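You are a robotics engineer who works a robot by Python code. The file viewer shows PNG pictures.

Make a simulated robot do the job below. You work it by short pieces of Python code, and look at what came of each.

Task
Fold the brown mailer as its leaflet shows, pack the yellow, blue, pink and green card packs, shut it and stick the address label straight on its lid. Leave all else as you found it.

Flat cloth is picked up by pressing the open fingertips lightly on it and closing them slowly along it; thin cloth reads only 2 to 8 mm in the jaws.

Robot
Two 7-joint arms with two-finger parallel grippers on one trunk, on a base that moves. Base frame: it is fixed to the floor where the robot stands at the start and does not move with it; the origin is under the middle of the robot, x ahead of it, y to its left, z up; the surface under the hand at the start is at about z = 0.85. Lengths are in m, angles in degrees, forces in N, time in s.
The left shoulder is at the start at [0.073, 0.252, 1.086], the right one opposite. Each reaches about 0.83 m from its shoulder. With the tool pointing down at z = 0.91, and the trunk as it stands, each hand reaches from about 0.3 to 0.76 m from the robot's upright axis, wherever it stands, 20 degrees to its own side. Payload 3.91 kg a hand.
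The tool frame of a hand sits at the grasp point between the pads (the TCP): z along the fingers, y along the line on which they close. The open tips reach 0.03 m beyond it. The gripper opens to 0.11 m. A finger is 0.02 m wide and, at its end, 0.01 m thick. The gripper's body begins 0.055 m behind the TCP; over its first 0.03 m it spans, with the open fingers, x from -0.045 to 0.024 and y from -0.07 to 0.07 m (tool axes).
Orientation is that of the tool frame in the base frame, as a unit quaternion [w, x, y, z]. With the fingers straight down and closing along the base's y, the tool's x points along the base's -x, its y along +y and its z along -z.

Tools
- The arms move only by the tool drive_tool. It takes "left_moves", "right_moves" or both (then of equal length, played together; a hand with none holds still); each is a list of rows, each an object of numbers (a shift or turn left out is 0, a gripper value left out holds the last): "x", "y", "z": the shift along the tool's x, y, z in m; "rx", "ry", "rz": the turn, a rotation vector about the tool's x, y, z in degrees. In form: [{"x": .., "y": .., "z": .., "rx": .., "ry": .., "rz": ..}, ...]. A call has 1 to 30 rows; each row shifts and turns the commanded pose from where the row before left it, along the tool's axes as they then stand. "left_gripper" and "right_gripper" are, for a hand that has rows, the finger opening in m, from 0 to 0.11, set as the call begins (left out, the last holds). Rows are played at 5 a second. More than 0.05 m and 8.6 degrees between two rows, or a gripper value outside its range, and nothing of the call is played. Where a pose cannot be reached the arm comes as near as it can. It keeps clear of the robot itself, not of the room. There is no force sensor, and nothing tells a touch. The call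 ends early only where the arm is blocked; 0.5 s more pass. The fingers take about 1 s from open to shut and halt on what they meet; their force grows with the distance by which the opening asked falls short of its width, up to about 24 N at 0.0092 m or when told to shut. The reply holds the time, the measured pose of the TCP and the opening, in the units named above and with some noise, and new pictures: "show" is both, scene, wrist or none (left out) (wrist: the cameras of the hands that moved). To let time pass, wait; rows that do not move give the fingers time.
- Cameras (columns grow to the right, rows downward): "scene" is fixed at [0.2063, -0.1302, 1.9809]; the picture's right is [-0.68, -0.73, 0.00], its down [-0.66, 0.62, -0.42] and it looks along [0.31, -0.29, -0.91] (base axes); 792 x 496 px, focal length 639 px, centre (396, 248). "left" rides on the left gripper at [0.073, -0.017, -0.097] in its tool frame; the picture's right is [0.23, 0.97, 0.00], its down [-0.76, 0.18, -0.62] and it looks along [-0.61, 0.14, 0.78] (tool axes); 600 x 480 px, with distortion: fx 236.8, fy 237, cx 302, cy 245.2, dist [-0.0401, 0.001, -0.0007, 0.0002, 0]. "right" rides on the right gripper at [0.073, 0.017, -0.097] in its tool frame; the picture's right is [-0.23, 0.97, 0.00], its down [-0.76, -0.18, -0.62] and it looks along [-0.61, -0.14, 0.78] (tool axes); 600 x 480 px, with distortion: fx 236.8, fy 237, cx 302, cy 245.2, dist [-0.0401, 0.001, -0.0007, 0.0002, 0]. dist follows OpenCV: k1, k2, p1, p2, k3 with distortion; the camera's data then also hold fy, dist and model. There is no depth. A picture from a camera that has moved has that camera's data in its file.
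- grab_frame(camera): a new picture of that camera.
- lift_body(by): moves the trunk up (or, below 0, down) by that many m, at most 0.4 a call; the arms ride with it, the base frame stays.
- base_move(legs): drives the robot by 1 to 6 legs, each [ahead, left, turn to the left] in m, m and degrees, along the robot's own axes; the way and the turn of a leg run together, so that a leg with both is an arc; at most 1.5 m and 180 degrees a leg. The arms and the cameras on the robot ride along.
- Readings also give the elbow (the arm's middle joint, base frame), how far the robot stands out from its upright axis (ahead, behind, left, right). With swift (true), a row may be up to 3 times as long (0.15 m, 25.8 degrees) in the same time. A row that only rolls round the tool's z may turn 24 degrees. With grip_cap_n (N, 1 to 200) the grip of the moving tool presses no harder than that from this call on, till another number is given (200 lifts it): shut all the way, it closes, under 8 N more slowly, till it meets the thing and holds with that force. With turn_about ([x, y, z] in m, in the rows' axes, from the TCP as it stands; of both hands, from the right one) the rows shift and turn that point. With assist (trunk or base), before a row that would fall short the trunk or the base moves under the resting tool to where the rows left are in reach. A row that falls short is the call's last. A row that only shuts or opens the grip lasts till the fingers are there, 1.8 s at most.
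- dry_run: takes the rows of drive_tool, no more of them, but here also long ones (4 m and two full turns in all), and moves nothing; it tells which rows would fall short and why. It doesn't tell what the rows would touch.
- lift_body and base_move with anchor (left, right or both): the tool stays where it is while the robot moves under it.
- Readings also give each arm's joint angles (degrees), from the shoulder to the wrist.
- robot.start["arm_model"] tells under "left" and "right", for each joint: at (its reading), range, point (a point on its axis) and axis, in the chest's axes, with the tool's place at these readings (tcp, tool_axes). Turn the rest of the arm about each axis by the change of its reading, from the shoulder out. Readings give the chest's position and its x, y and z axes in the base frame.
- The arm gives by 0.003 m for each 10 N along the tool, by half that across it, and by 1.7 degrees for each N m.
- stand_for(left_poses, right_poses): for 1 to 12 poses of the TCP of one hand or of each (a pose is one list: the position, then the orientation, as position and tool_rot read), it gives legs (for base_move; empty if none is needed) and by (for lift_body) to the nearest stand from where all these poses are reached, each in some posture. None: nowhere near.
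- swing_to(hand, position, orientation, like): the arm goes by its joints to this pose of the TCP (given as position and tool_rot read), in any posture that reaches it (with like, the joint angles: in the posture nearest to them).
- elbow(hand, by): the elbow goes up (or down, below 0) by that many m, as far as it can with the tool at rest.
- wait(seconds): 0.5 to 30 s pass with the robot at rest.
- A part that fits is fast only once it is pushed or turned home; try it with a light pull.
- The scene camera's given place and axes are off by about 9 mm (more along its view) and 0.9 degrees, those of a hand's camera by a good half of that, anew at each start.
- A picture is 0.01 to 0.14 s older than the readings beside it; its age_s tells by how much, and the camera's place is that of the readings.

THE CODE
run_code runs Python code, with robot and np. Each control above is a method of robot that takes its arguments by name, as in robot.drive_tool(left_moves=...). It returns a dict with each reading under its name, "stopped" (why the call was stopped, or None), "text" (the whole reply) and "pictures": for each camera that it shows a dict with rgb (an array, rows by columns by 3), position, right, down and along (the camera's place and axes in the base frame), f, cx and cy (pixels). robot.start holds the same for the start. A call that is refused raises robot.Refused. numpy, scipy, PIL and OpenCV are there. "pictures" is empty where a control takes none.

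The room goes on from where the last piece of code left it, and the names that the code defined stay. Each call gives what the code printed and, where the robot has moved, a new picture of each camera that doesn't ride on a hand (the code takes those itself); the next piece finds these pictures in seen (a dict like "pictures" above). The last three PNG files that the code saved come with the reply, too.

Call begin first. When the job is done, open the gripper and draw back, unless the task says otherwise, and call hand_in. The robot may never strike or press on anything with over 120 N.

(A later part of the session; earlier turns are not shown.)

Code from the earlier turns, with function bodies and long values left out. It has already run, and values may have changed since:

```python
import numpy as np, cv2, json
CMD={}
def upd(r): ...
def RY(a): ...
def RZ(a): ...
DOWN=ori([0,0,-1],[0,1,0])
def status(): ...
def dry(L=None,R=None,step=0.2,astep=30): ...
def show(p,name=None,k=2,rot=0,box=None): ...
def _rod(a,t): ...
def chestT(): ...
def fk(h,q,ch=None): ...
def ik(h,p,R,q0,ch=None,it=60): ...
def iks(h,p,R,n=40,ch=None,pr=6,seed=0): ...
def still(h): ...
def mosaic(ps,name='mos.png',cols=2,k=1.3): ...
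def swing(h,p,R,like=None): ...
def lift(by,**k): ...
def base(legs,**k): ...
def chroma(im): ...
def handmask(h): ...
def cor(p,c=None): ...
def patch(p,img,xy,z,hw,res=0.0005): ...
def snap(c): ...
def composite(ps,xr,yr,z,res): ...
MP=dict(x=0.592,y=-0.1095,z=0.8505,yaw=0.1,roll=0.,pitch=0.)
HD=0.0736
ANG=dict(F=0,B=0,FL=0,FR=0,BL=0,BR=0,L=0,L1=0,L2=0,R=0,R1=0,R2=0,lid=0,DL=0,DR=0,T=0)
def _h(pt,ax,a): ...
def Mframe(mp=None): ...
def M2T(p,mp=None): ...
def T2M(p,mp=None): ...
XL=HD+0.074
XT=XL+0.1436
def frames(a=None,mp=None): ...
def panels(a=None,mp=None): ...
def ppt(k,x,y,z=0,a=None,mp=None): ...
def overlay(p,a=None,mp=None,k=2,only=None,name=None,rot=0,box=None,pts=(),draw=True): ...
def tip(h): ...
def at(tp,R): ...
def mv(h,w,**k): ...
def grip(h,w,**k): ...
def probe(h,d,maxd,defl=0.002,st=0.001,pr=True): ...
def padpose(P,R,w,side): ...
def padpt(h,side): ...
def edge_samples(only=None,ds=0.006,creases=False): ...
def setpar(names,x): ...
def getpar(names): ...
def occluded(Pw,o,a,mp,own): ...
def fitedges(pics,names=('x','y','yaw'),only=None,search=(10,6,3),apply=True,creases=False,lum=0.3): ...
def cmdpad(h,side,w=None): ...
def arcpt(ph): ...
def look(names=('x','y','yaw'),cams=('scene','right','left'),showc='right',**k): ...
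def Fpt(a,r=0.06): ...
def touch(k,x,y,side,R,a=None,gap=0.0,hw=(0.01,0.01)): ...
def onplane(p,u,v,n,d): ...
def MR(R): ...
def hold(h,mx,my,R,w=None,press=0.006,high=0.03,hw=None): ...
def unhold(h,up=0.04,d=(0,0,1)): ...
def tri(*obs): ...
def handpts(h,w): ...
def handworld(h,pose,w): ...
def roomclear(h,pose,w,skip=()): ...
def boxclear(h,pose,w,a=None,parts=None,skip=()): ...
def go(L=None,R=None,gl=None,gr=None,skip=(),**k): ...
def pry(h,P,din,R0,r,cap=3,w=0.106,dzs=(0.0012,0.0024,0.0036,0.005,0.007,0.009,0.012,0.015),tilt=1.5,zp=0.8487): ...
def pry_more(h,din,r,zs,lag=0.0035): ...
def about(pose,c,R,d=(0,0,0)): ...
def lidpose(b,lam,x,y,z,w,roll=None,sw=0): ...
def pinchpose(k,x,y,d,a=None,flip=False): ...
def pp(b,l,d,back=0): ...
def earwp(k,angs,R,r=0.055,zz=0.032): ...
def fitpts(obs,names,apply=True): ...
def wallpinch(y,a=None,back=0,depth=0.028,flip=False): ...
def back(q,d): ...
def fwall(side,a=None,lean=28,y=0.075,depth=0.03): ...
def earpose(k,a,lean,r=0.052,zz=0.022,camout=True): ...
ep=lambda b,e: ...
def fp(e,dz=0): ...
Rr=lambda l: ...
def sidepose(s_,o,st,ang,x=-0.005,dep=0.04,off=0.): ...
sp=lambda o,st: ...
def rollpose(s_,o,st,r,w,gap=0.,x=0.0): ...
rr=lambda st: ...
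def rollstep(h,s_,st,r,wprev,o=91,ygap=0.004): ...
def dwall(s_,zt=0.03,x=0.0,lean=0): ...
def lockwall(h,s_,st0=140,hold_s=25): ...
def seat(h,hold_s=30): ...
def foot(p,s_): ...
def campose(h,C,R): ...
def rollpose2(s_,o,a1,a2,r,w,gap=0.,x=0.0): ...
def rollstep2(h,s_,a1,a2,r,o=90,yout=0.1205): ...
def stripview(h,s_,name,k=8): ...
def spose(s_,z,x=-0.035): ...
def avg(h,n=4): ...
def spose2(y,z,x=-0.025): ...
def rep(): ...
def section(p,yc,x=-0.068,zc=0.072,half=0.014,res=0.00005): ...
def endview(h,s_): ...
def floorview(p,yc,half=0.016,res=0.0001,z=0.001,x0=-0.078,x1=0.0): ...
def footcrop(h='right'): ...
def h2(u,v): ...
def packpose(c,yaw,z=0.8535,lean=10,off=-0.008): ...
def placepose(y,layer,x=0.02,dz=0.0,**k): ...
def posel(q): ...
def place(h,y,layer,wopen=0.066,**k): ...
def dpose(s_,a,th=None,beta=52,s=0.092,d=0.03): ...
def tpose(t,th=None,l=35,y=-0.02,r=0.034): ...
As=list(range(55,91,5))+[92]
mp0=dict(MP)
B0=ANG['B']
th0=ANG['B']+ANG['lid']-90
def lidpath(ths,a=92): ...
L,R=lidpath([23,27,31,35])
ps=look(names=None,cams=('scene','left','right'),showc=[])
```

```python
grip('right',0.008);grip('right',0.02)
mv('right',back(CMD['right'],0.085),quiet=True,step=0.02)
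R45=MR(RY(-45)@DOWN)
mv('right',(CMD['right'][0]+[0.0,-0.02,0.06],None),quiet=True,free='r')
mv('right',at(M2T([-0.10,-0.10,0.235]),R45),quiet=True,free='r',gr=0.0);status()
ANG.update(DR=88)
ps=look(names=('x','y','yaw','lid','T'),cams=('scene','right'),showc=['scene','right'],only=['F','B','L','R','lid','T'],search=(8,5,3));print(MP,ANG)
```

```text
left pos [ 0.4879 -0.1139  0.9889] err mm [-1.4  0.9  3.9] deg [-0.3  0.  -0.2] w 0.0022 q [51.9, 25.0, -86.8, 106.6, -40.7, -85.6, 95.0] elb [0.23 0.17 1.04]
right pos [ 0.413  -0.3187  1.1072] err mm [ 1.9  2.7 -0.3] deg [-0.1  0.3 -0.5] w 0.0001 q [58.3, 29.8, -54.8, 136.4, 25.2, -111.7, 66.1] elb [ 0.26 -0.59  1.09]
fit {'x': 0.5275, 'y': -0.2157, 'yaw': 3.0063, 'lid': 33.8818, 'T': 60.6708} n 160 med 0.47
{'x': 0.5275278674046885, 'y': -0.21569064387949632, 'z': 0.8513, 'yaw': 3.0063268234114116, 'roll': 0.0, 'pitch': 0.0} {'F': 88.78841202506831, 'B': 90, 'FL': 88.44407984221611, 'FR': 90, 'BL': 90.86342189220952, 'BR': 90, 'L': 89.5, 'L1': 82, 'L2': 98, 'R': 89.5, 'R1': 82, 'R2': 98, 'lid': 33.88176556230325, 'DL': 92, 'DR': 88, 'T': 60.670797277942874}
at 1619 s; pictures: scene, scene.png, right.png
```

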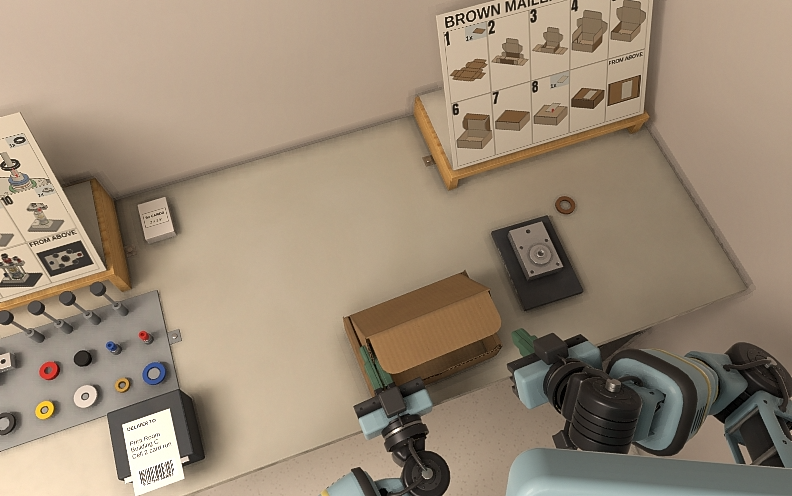

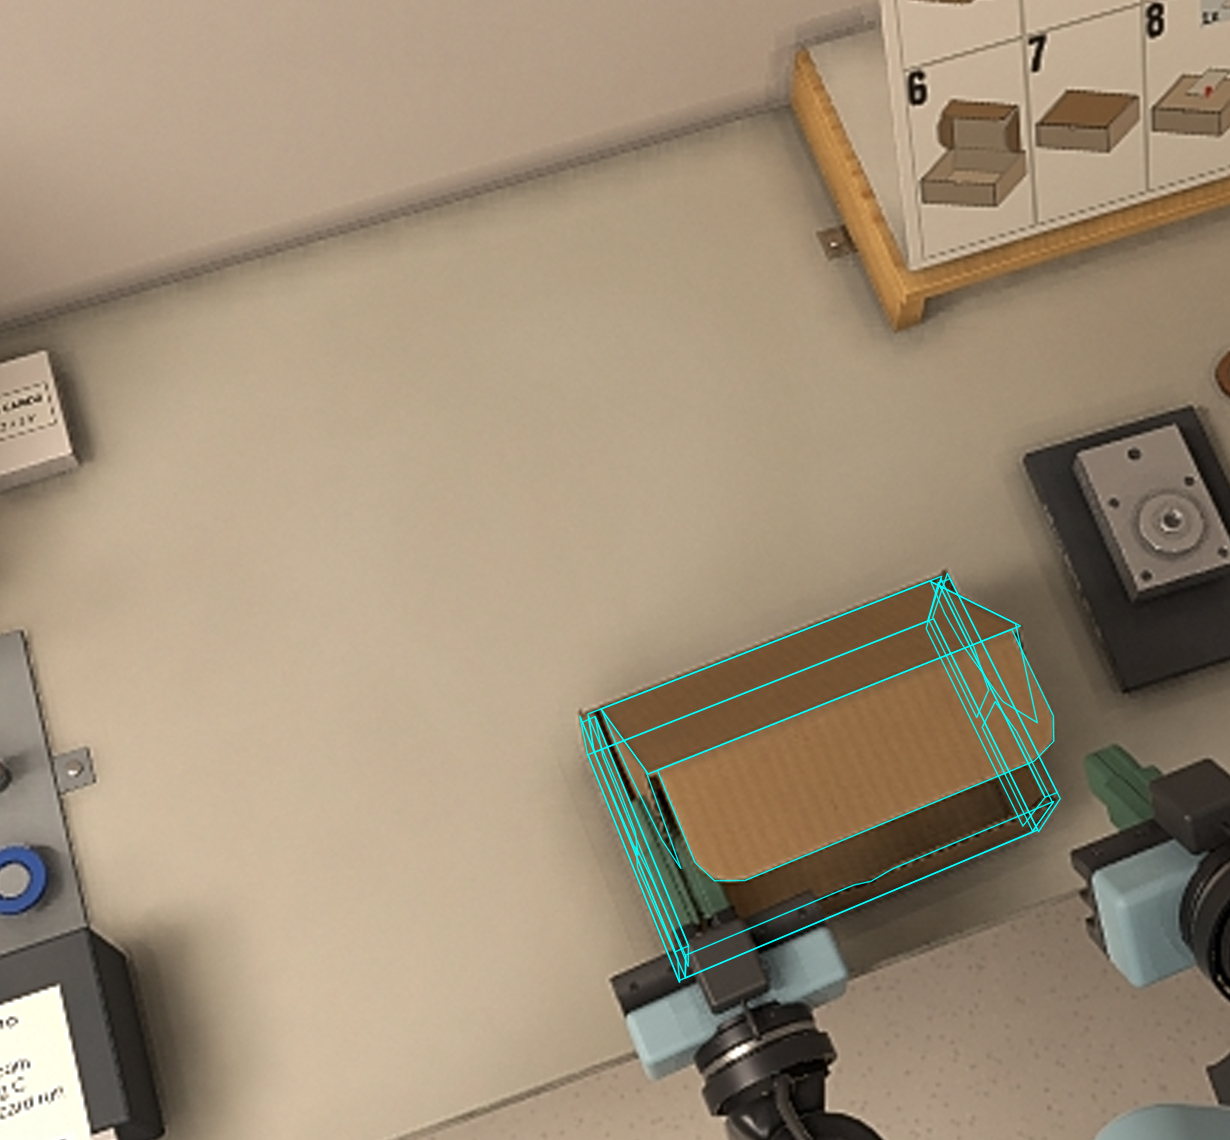

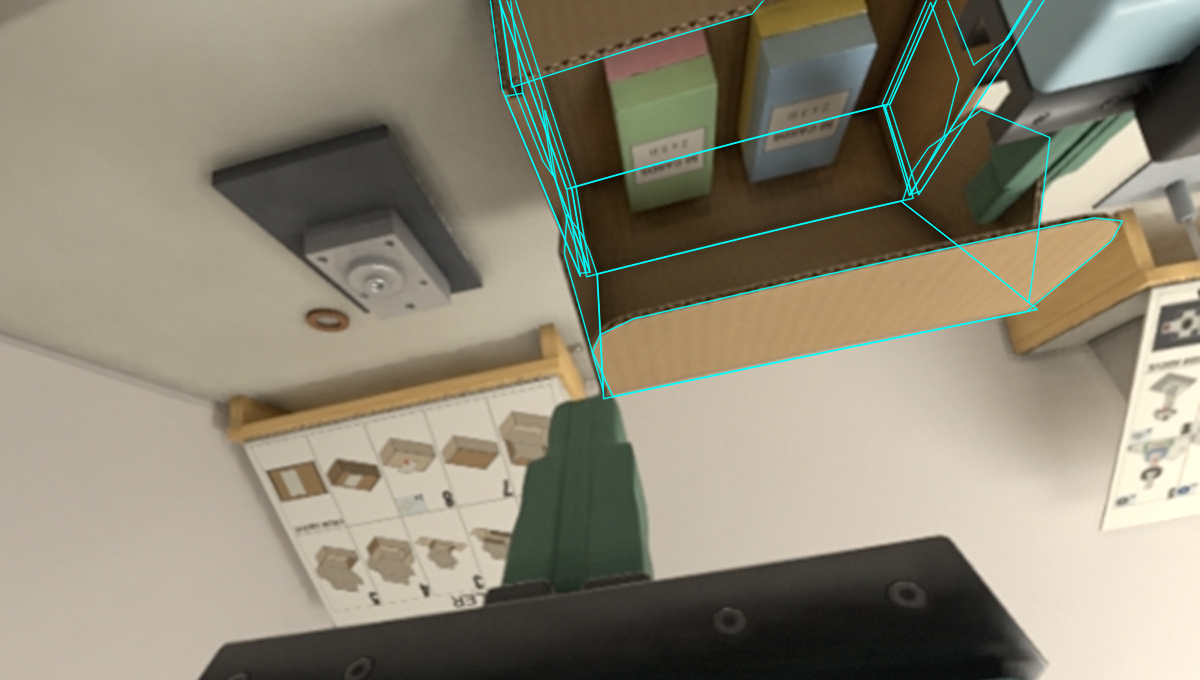

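```python
RL_=MR(RZ(90)@DOWN)
def lidtouch(th,gap=0.,s=0.115,y=-0.07): return touch('lid',XL+s,y,-1,RL_,{'lid':90+th-ANG['B']},gap=gap)
def tucktouch(th,t,gap=0.,r=0.042,y=0.055): return touch('T',XT+r,y,-1,MR(RY(-45)@DOWN),{'lid':90+th-ANG['B'],'T':t},gap=gap)
q=lidtouch(34,0.012);print(boxclear('right',q,0.0))
mv('right',[(np.array([0.48,-0.31,1.13]),MR(RZ(45)@RY(-20)@DOWN)),(q[0]+[0,0,0.07],q[1])],quiet=True,free='r')
mv('right',q,quiet=True,free='r',fix=True,step=0.015)
mv('right',lidtouch(34,0.0),quiet=True,step=0.004)
grip('left',0.008);grip('left',0.02)
mv('left',back(CMD['left'],0.085),quiet=True,step=0.02)
mv('left',(CMD['left'][0]+[0.0,0.02,0.06],None),quiet=True,free='l')
mv('left',at(M2T([-0.10,0.08,0.235]),MR(RY(-45)@DOWN)),quiet=True,free='l',gl=0.0);status()
ANG.update(DL=88)
ps=look(names=('x','y','yaw','lid','T','B','F'),cams=('scene','right','left'),showc=['scene','right','left'],only=['F','B','L','R','lid','T'],search=(8,5,3));print(MP,ANG)
```

```text
{'body': (0.074, 'T'), 'finger': (0.013, 'lid'), 'wrist': (0.107, 'T'), 'cam': (0.109, 'lid')}
left pos [ 0.4001 -0.1418  1.1085] err mm [-2.2  0.3  1. ] deg [ 0.3 -0.3  0.5] w 0.0 q [77.6, 19.7, -76.8, 129.2, 32.0, -115.2, 91.4] elb [0.32 0.14 1.16]
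right pos [ 0.5519 -0.2831  1.0577] err mm [3.7 1.6 1.9] deg [-0.1 -0.1 -0.2] w 0.0001 q [86.5, 14.9, -74.1, 68.7, 75.7, -98.4, -41.4] elb [ 0.34 -0.5   1.21]
fit {'x': 0.528, 'y': -0.2157, 'yaw': 2.7224, 'lid': 31.8536, 'T': 58.6573, 'B': 90.277, 'F': 89.3793} n 221 med 0.30
{'x': 0.5279715359473282, 'y': -0.2156737747758854, 'z': 0.8513, 'yaw': 2.7223709245270222, 'roll': 0.0, 'pitch': 0.0} {'F': 89.3793039830351, 'B': 90.2770124191222, 'FL': 88.44407984221611, 'FR': 90, 'BL': 90.86342189220952, 'BR': 90, 'L': 89.5, 'L1': 82, 'L2': 98, 'R': 89.5, 'R1': 82, 'R2': 98, 'lid': 31.85359033681673, 'DL': 88, 'DR': 88, 'T': 58.657289356804334}
at 1632 s; pictures: scene, scene.png, right.png, left.png
```

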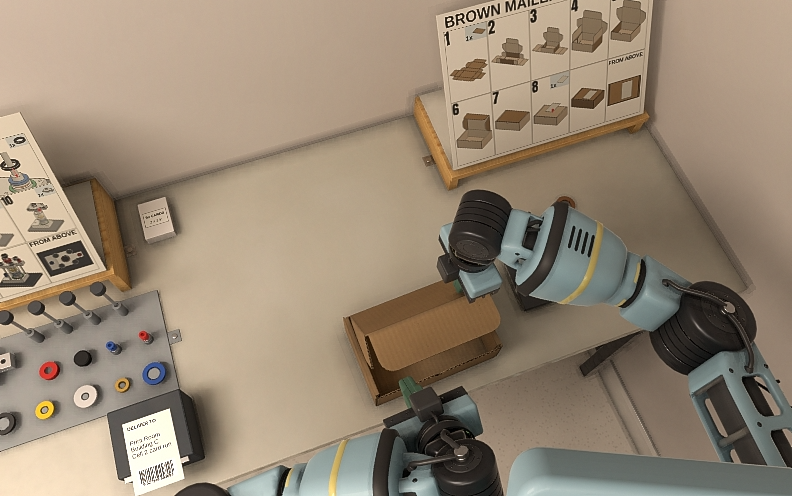

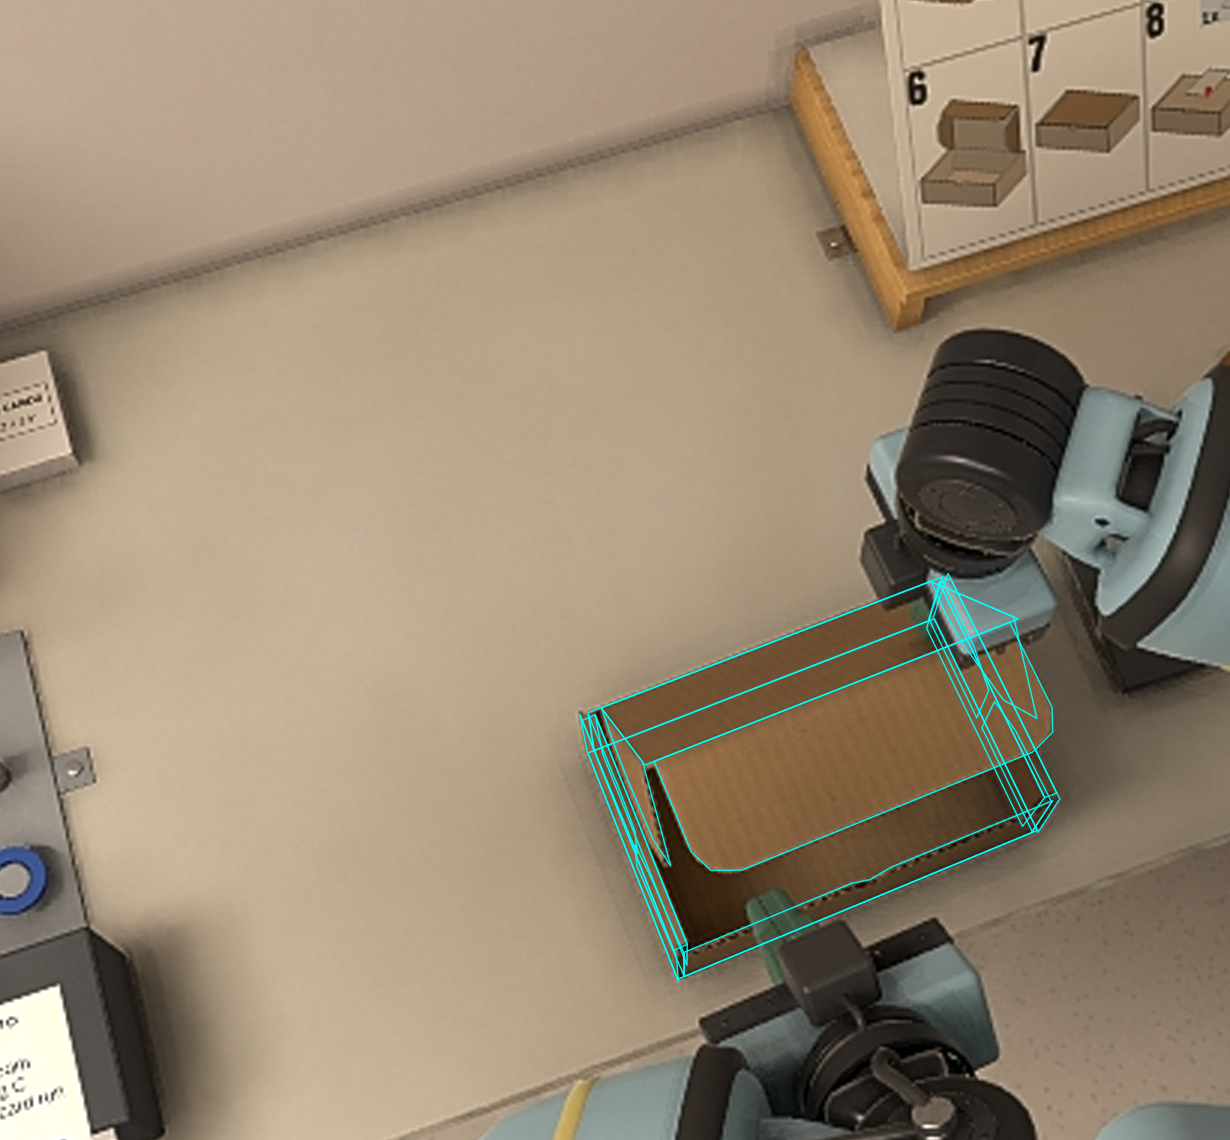

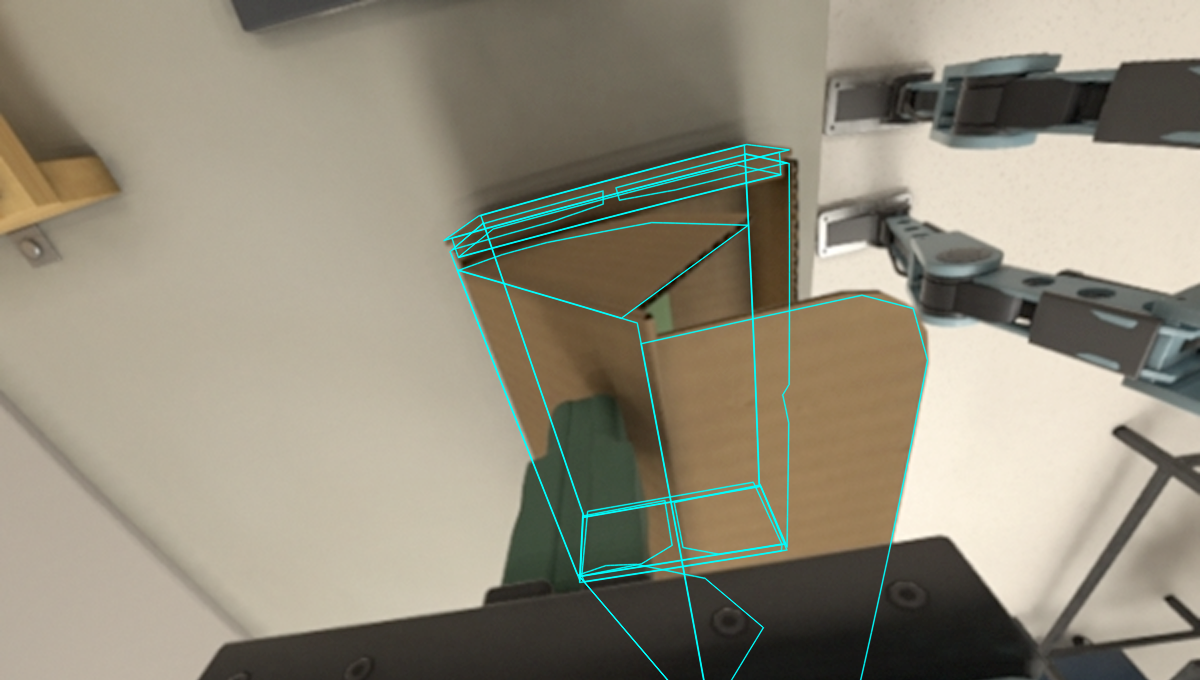

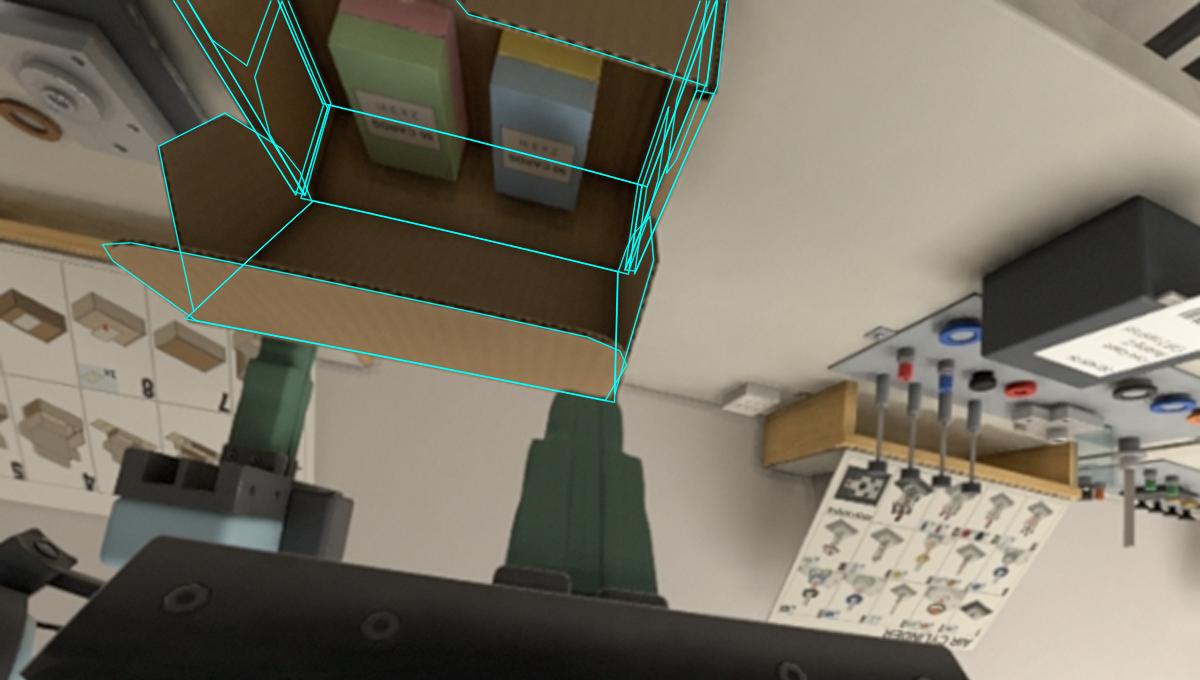

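```python
q=tucktouch(33,59,0.015)
mv('left',q,quiet=True,free='l',fix=True,step=0.02)
seq=[(35,59),(38,64),(42,70),(46,76),(50,82),(54,87)]
go(L=[tucktouch(a,b) for a,b in seq],R=[lidtouch(a) for a,b in seq],quiet=True,step=0.008);status()
ANG.update(lid=53,T=87)
ps=look(names=('x','y','yaw','lid','T','B','F'),cams=('scene','right','left'),showc=['scene','right','left'],only=['F','B','L','R','lid','T'],search=(8,5,3));print(MP,ANG)
```

```text
left pos [ 0.4325 -0.1653  1.0015] err mm [-0.8 -0.2  1.9] deg [ 0.1  0.3 -0.1] w 0.0 q [75.8, 18.9, -92.1, 116.8, 23.6, -98.2, 96.7] elb [0.31 0.14 1.14]
right pos [ 0.5162 -0.2865  1.0301] err mm [ 0.6 -0.2  1.6] deg [-0.1 -0.1 -0.2] w 0.0001 q [82.6, 19.2, -74.6, 79.6, 74.5, -97.7, -35.2] elb [ 0.33 -0.53  1.19]
fit {'x': 0.5297, 'y': -0.2159, 'yaw': 1.9521, 'lid': 51.7838, 'T': 82.2495, 'B': 91.6071, 'F': 88.1249} n 216 med 0.45
{'x': 0.5296766458160426, 'y': -0.21594218770662252, 'z': 0.8513, 'yaw': 1.952139876035489, 'roll': 0.0, 'pitch': 0.0} {'F': 88.12488157905054, 'B': 91.6070815118413, 'FL': 88.44407984221611, 'FR': 90, 'BL': 90.86342189220952, 'BR': 90, 'L': 89.5, 'L1': 82, 'L2': 98, 'R': 89.5, 'R1': 82, 'R2': 98, 'lid': 51.78378668518324, 'DL': 88, 'DR': 88, 'T': 82.2494527772709}
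at 1636 s; pictures: scene, scene.png, right.png, left.png
```

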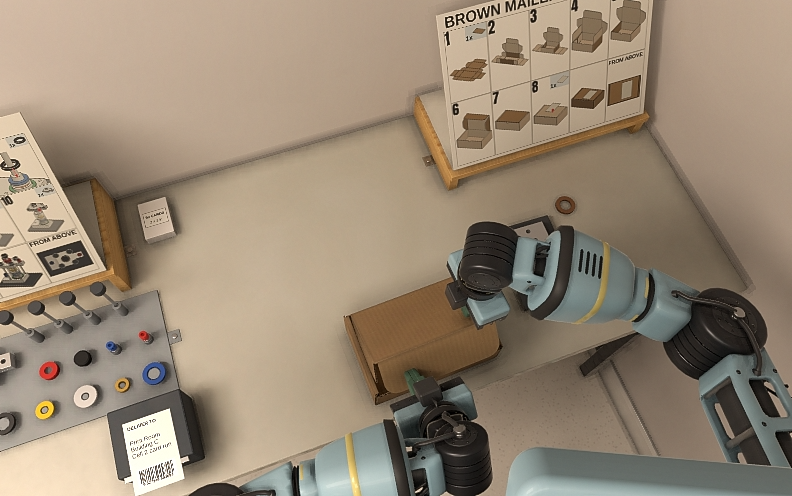

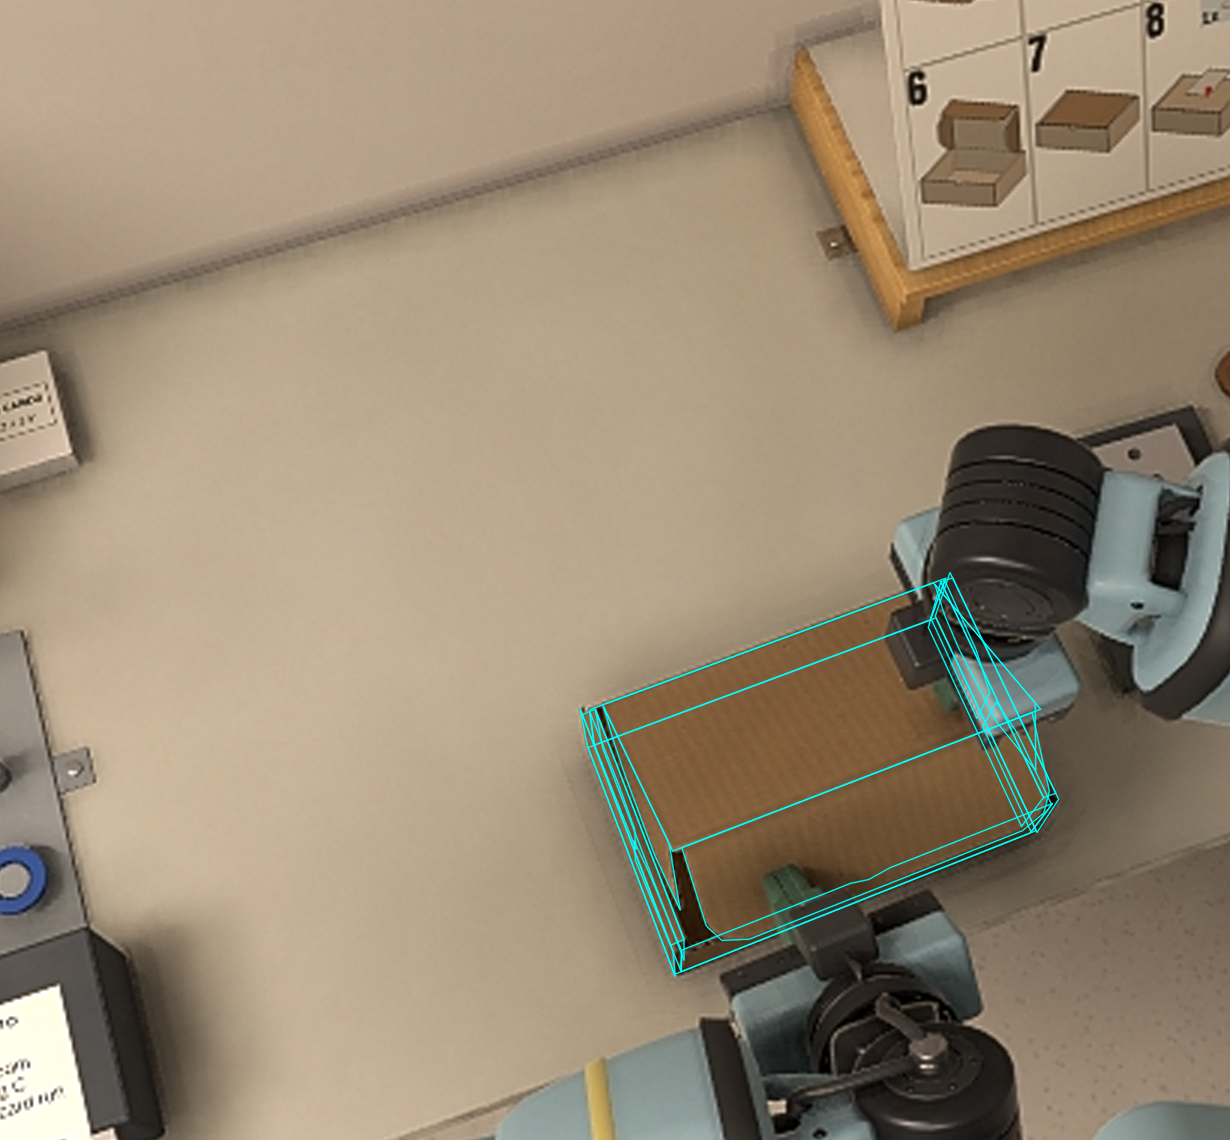

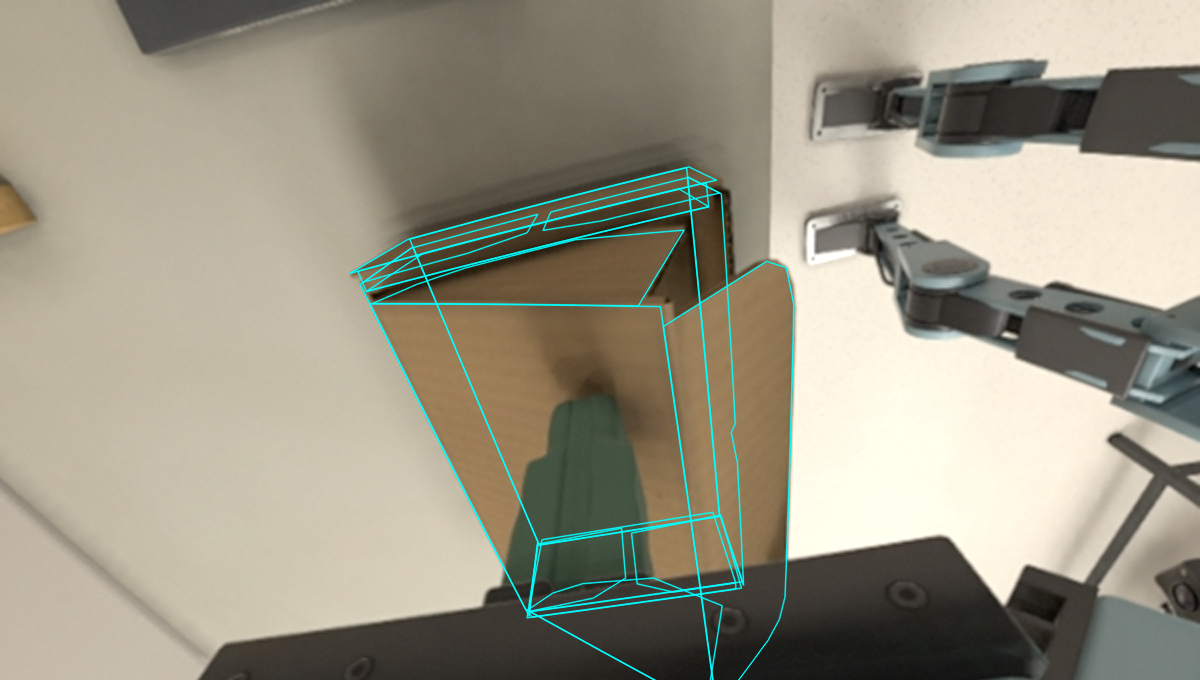

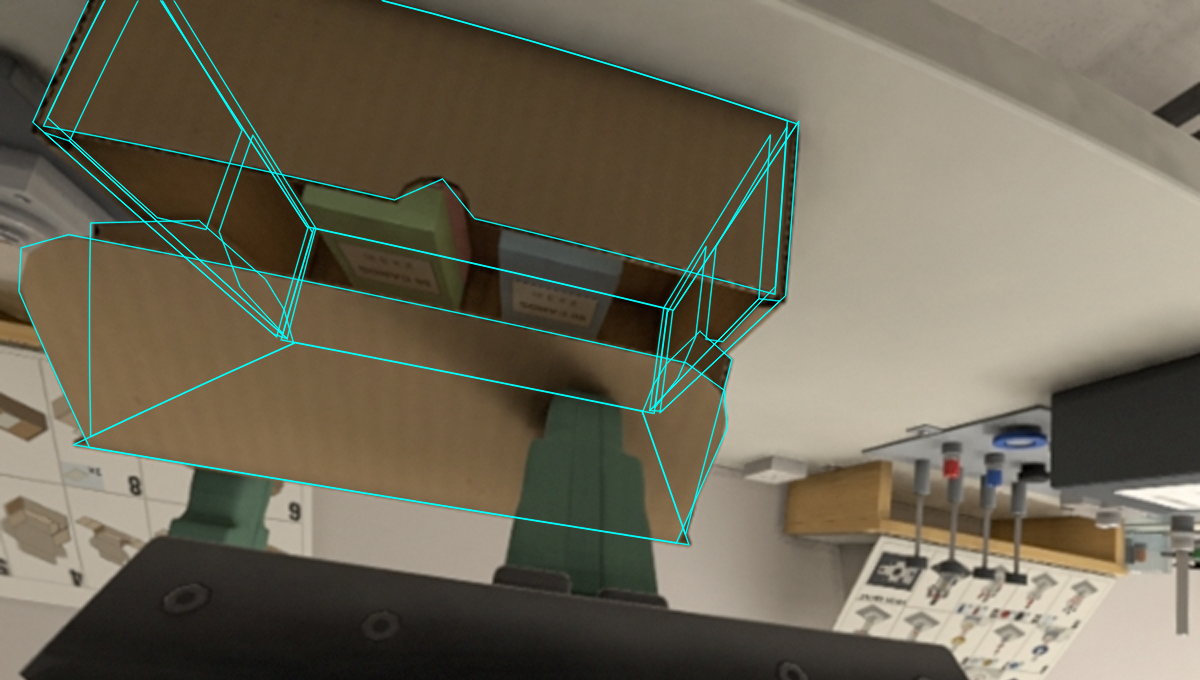

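```python
G=-0.0035
seq=[(55,90),(57,97),(59,103),(60.5,106)]
go(L=[tucktouch(a,b,G) for a,b in seq],R=[lidtouch(a) for a,b in seq],quiet=True,step=0.008);status()
ANG.update(lid=58.5,T=105)
ps=look(names=('x','y','yaw','lid','T','B'),cams=('scene','right','left'),showc=['right','left'],only=['F','B','L','R','lid','T'],search=(8,5,3))
overlay(ps['right'],draw=False,k=5,box=(270,60,430,220),name='r4.png')
print('tuck tip',T2M(ppt('T',XT+0.0676,0)).round(4),'front top',T2M(ppt('F',-HD-0.071,0.05)).round(4))
```

```text
left pos [ 0.4408 -0.1647  0.9774] err mm [ 0.1 -0.7  0.4] deg [0.  0.2 0.1] w 0.0 q [74.0, 19.2, -93.5, 114.0, 21.0, -94.7, 96.2] elb [0.31 0.14 1.13]
right pos [ 0.5086 -0.2865  1.0186] err mm [2.1 0.3 1.5] deg [-0.1 -0.1 -0.2] w 0.0001 q [81.3, 20.1, -74.9, 81.7, 73.8, -96.9, -34.1] elb [ 0.33 -0.53  1.18]
fit {'x': 0.5454, 'y': -0.2209, 'yaw': -2.0463, 'lid': 60.7399, 'T': 79.7501, 'B': 92.7399} n 223 med 0.56
tuck tip [-0.0989  0.      0.0839] front top [-0.0759  0.05    0.071 ]
at 1638 s; pictures: scene, right.png, left.png, r4.png
```

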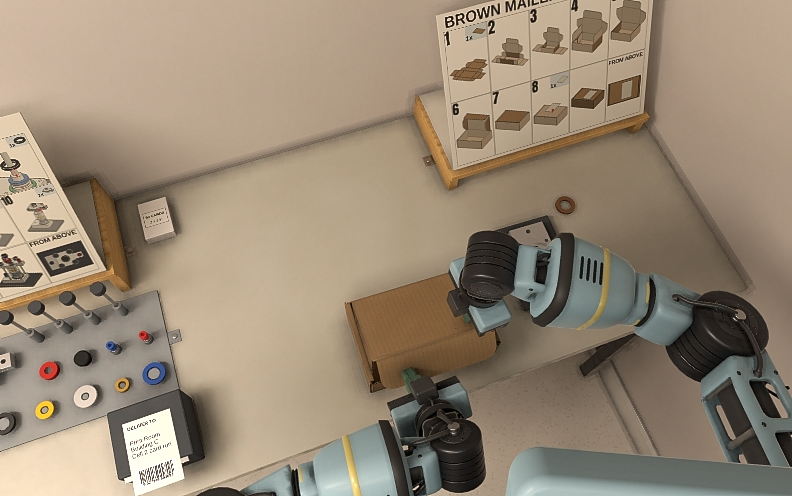

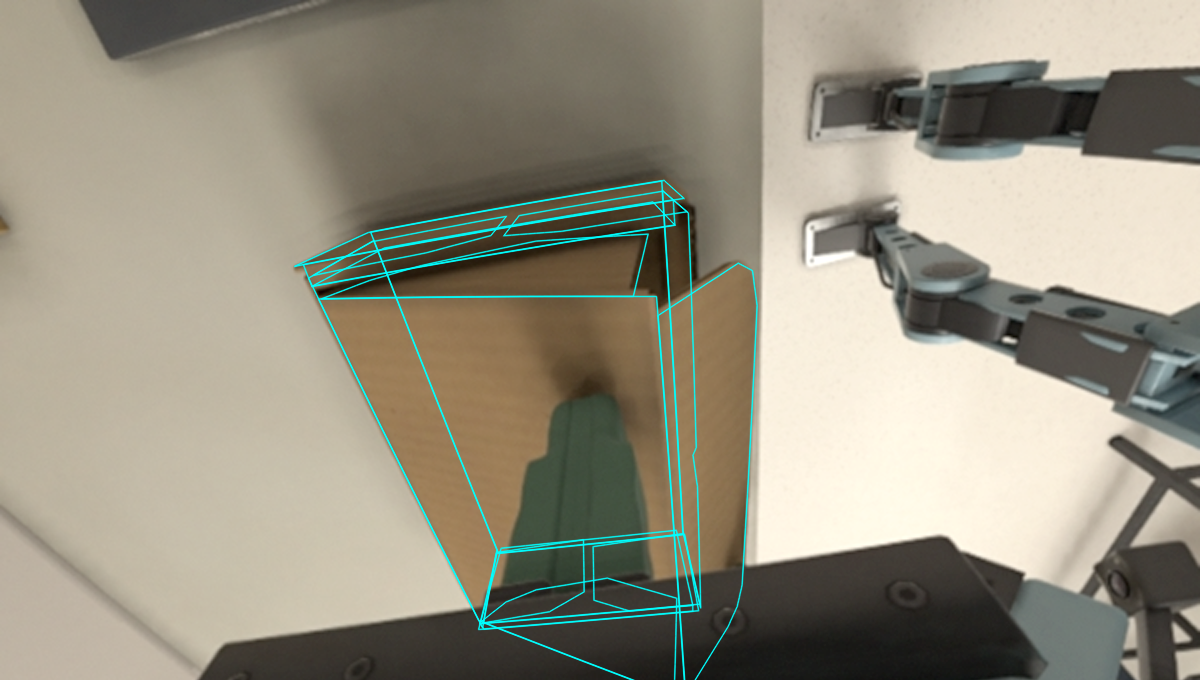

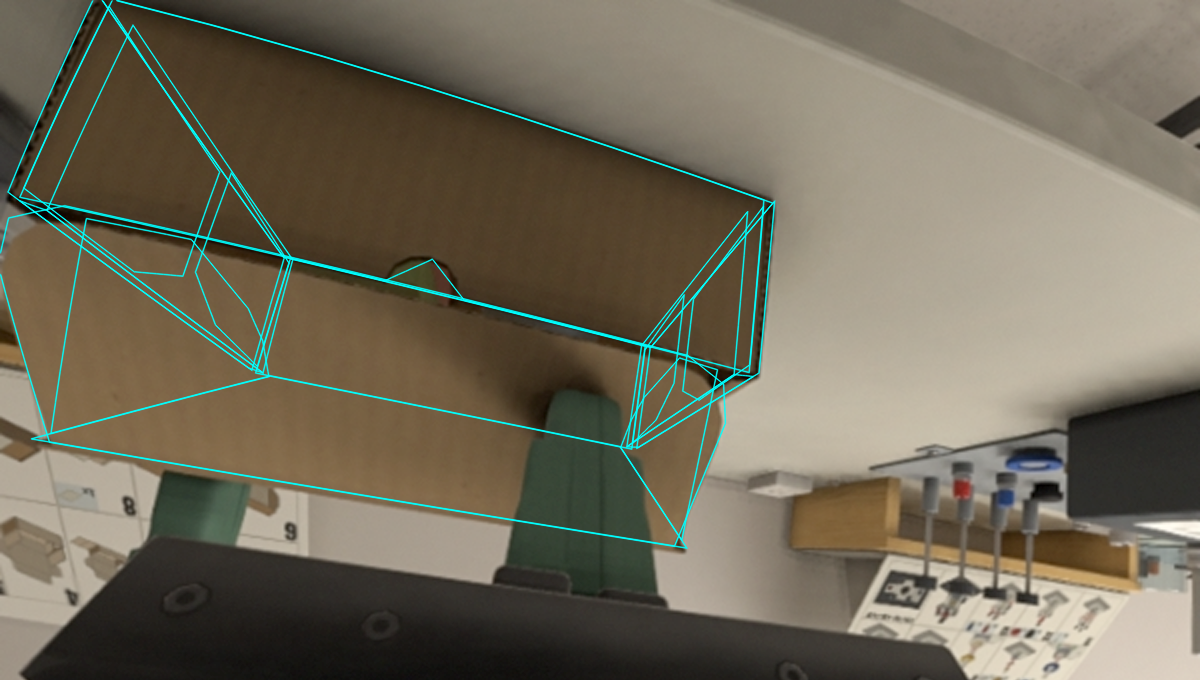

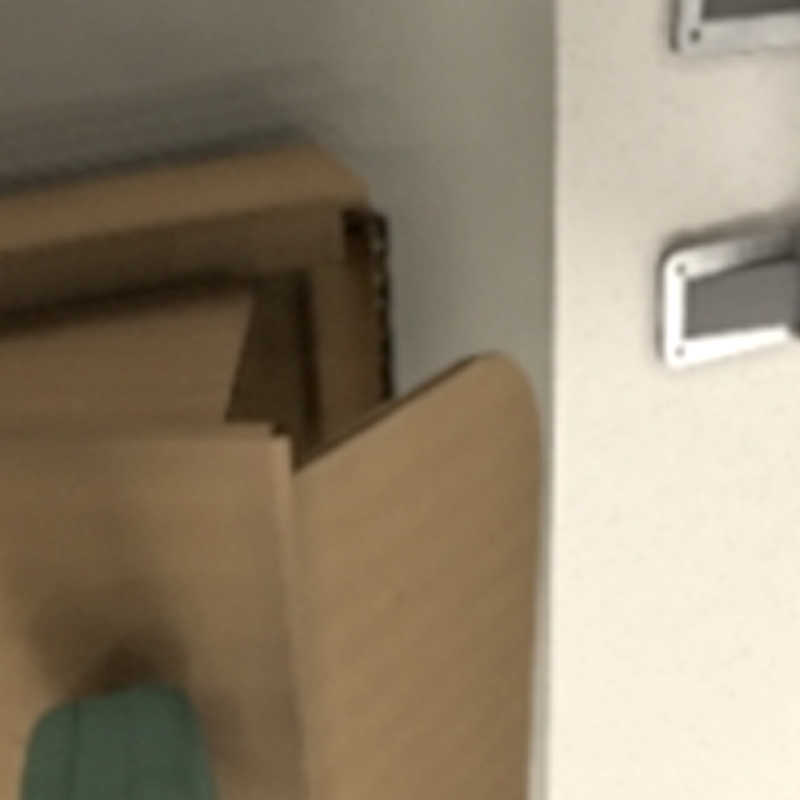

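```python
mv('left',(CMD['left'][0]+[-0.03,0,0.035],None),quiet=True,step=0.008)
mv('left',(CMD['left'][0]+[-0.01,0.0,0.03],None),quiet=True)
mv('right',(CMD['right'][0]+[0.02,0,0.04],None),quiet=True,step=0.008)
upd(robot.wait(seconds=2))
ANG.update(T=60,lid=58,B=90)
ps=look(names=('x','y','yaw','lid','T','B'),cams=('scene','right','left'),showc=['scene','right','left'],only=['F','B','L','R','lid','T'],search=(16,8,5,3))
qB=at(M2T([0.086,0,0.045]),MR(DOWN));iks('right',qB[0],qB[1],n=1,pr=1);iks('right',qB[0]+[0,0,0.12],qB[1],n=1,pr=1)
```

```text
fit {'x': 0.5444, 'y': -0.2204, 'yaw': -2.1059, 'lid': 51.1165, 'T': 65.0923, 'B': 91.9924} n 210 med 0.43
none
none
at 1644 s; pictures: scene, scene.png, right.png, left.png
```

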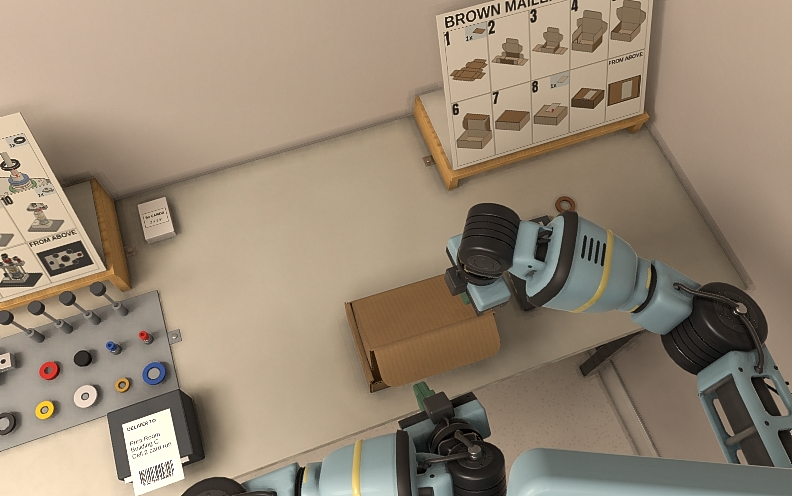

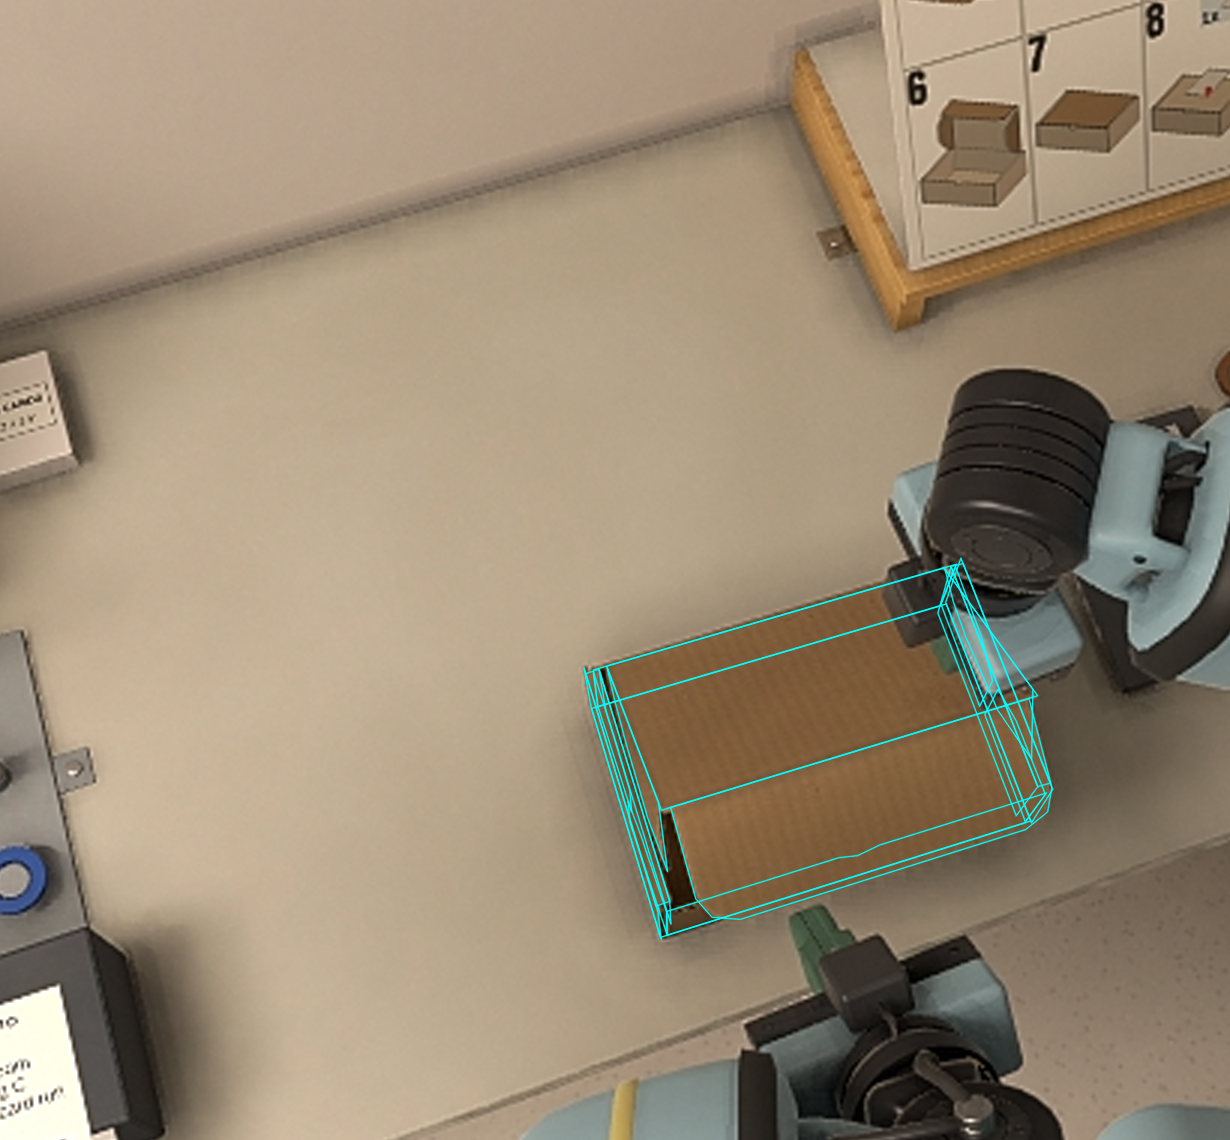

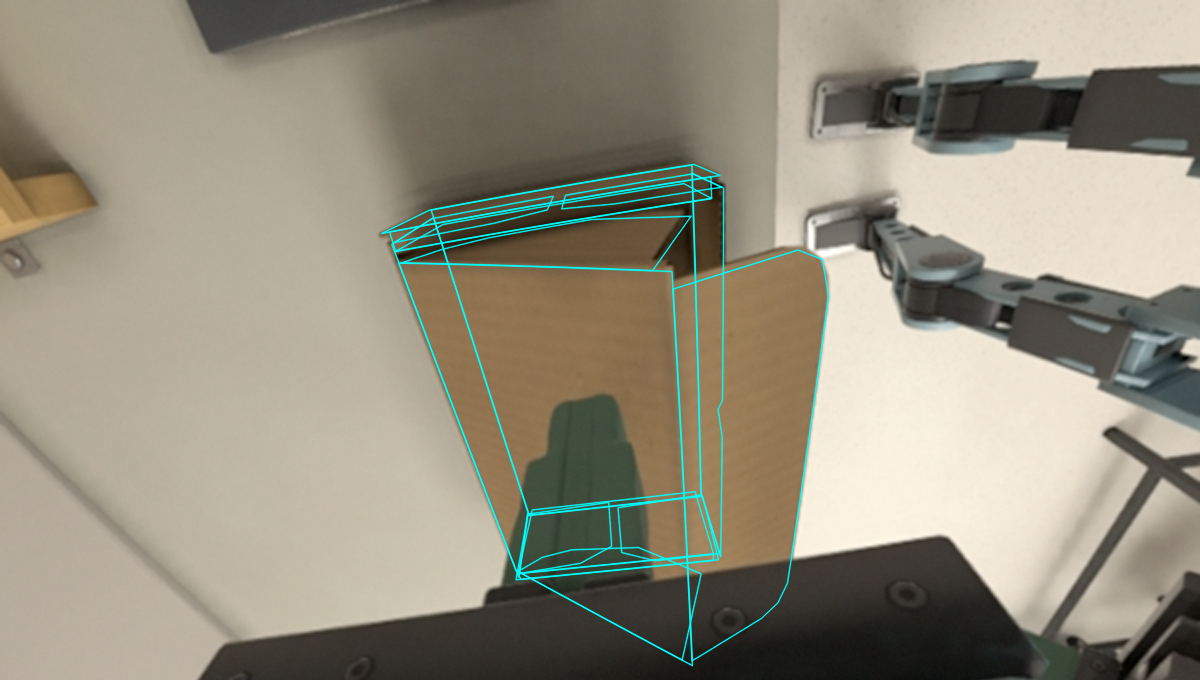

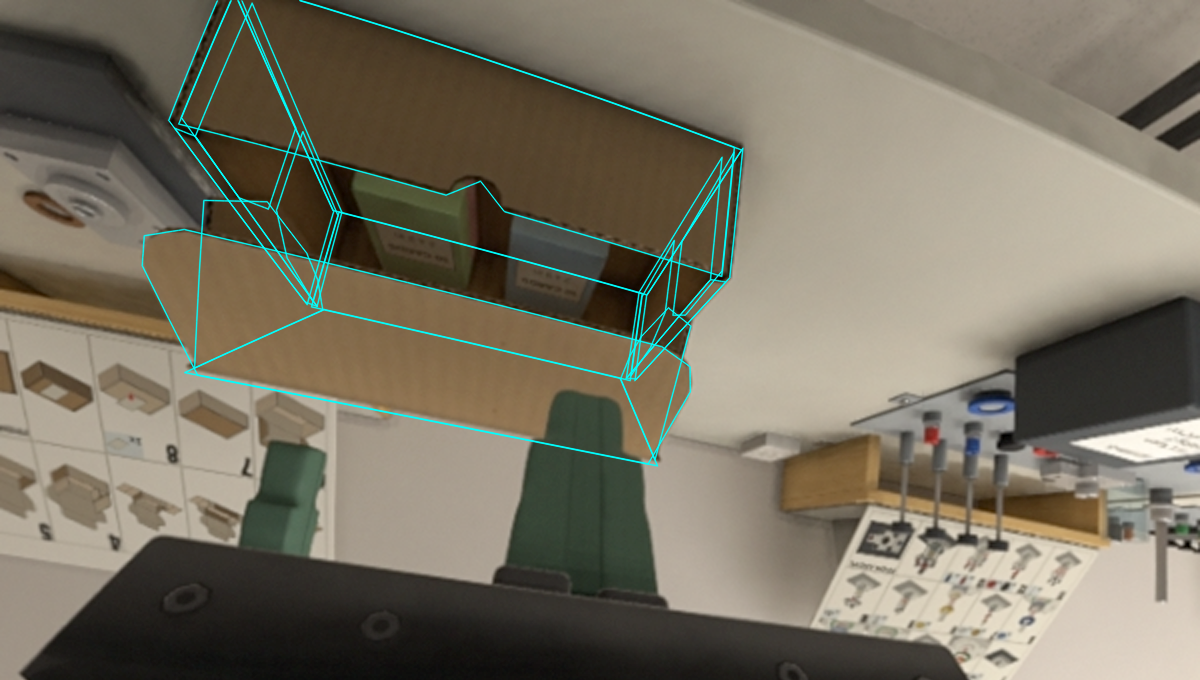

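```python
def tucktouch(th,t,gap=0.,r=0.045,y=0.02,lean=50): return touch('T',XT+r,y,-1,MR(RY(-lean)@DOWN),{'lid':90+th-ANG['B'],'T':t},gap=gap)
for dx in (0.03,0.05,0.07):
    print('dx',dx)
    iks('right',qB[0]-[dx,0,0],qB[1],n=4,pr=1);iks('right',qB[0]+[-dx,0,0.12],qB[1],n=4,pr=1)
    for a,b in ((53,65),(60,105),(69,103)):
        q=tucktouch(a,b);iks('left',q[0]-[dx,0,0],q[1],n=1,pr=1)
print(boxclear('right',qB,0.10))
```

```text
dx 0.03
none
margin 17 [ 88.  -6. -68.  33.  66. -95.  39.] elbow [ 0.34 -0.38  1.22]
margin 14 [  77.   15.  -95.  120.   19. -101.   98.] elbow [0.32 0.11 1.14]
margin 20 [ 74.  15. -98. 114.  15. -95.  99.] elbow [0.31 0.11 1.13]
margin 21 [  72.   15. -100.  113.   12.  -94.  100.] elbow [0.31 0.11 1.12]
dx 0.05
margin 18 [ 77.  -5. -71.  35.  62. -85.  40.] elbow [ 0.32 -0.39  1.16]
margin 17 [ 86.  -1. -68.  46.  67. -98.  46.] elbow [ 0.34 -0.41  1.21]
margin 11 [  76.   14.  -96.  123.   18. -104.  100.] elbow [0.32 0.11 1.14]
margin 17 [ 73.  14. -99. 117.  14. -98. 100.] elbow [0.31 0.11 1.12]
margin 18 [  71.   14. -102.  116.   11.  -97.  102.] elbow [0.31 0.11 1.11]
dx 0.07
margin 23 [ 74.   0. -71.  47.  61. -88.  46.] elbow [ 0.32 -0.42  1.14]
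margin 15 [  84.    3.  -68.   56.   67. -100.   51.] elbow [ 0.34 -0.43  1.2 ]
margin 7 [  75.   13.  -97.  125.   17. -108.  102.] elbow [0.32 0.1  1.14]
margin 14 [  73.   14. -100.  120.   13. -101.  102.] elbow [0.31 0.11 1.12]
margin 15 [  71.   14. -103.  118.   10. -100.  103.] elbow [0.3  0.11 1.11]
{'body': (0.04, 'lid'), 'finger': (0.004, 'B'), 'wrist': (0.068, 'lid'), 'cam': (0.021, 'lid')}
at 1644 s; pictures: none, as the robot has not moved
```

```python
go(L=(np.array([0.37,-0.12,1.06]),MR(RY(-50)@DOWN)),R=(np.array([0.52,-0.28,1.11]),MR(DOWN)),free='lr',quiet=True,gr=0.09)
r=base([[0.06,0.01,0]]);status()
ps=look(names=('x','y','yaw','lid','T','B'),cams=('scene','right','left'),showc=[],only=['F','B','L','R','lid','T'],search=(8,5,3))
qB=at(M2T([0.095,-0.0,0.045]),MR(DOWN))
mv('right',(qB[0]+[0,0,0.11],qB[1]),quiet=True,free='r')
mv('right',qB,quiet=True,free='r',fix=True,step=0.02)
mv('right',at(M2T([0.0835,0.0,0.045]),MR(DOWN)),quiet=True,free='r',fix=True,step=0.004);status()
ps=look(names=('x','y','yaw','lid','T','B'),cams=('scene','right','left'),showc=['scene','right'],only=['F','B','L','R','lid','T'],search=(8,5,3))
```

```text
None [ 0.072 -0.184  0.   ] -23.9 [ 0.05  -0.184  1.262]
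left pos [ 0.4308 -0.1081  1.0608] err mm [0. 0. 0.] deg [0. 0. 0.] w 0.0 q [78.8, 27.7, -91.3, 138.5, 22.4, -106.6, 97.5] elb [0.36 0.2  1.17]
right pos [ 0.579  -0.2698  1.1088] err mm [0. 0. 0.] deg [0. 0. 0.] w 0.0906 q [90.0, 17.6, -72.4, 78.1, 80.0, -103.3, 60.6] elb [ 0.4  -0.51  1.23]
fit {'x': 0.5464, 'y': -0.22, 'yaw': -2.1042, 'lid': 49.0102, 'T': 63.5688, 'B': 93.7983} n 133 med 0.42
left pos [ 0.4318 -0.1103  1.0594] err mm [ 1.  -2.2 -1.4] deg [0. 0. 0.] w 0.0 q [78.7, 27.8, -91.3, 138.4, 22.4, -106.6, 97.5] elb [0.37 0.2  1.16]
right pos [ 0.6297 -0.2244  0.9256] err mm [-0.2 -1.3 -0.7] deg [ 0.4  0.2 -0.1] w 0.0906 q [78.5, 1.4, -80.0, 45.6, 70.7, -83.6, 45.9] elb [ 0.39 -0.42  1.16]
fit {'x': 0.5452, 'y': -0.2207, 'yaw': -2.0195, 'lid': 48.3549, 'T': 65.4869, 'B': 93.8573} n 116 med 0.32
at 1653 s; pictures: scene, scene.png, right.png
```

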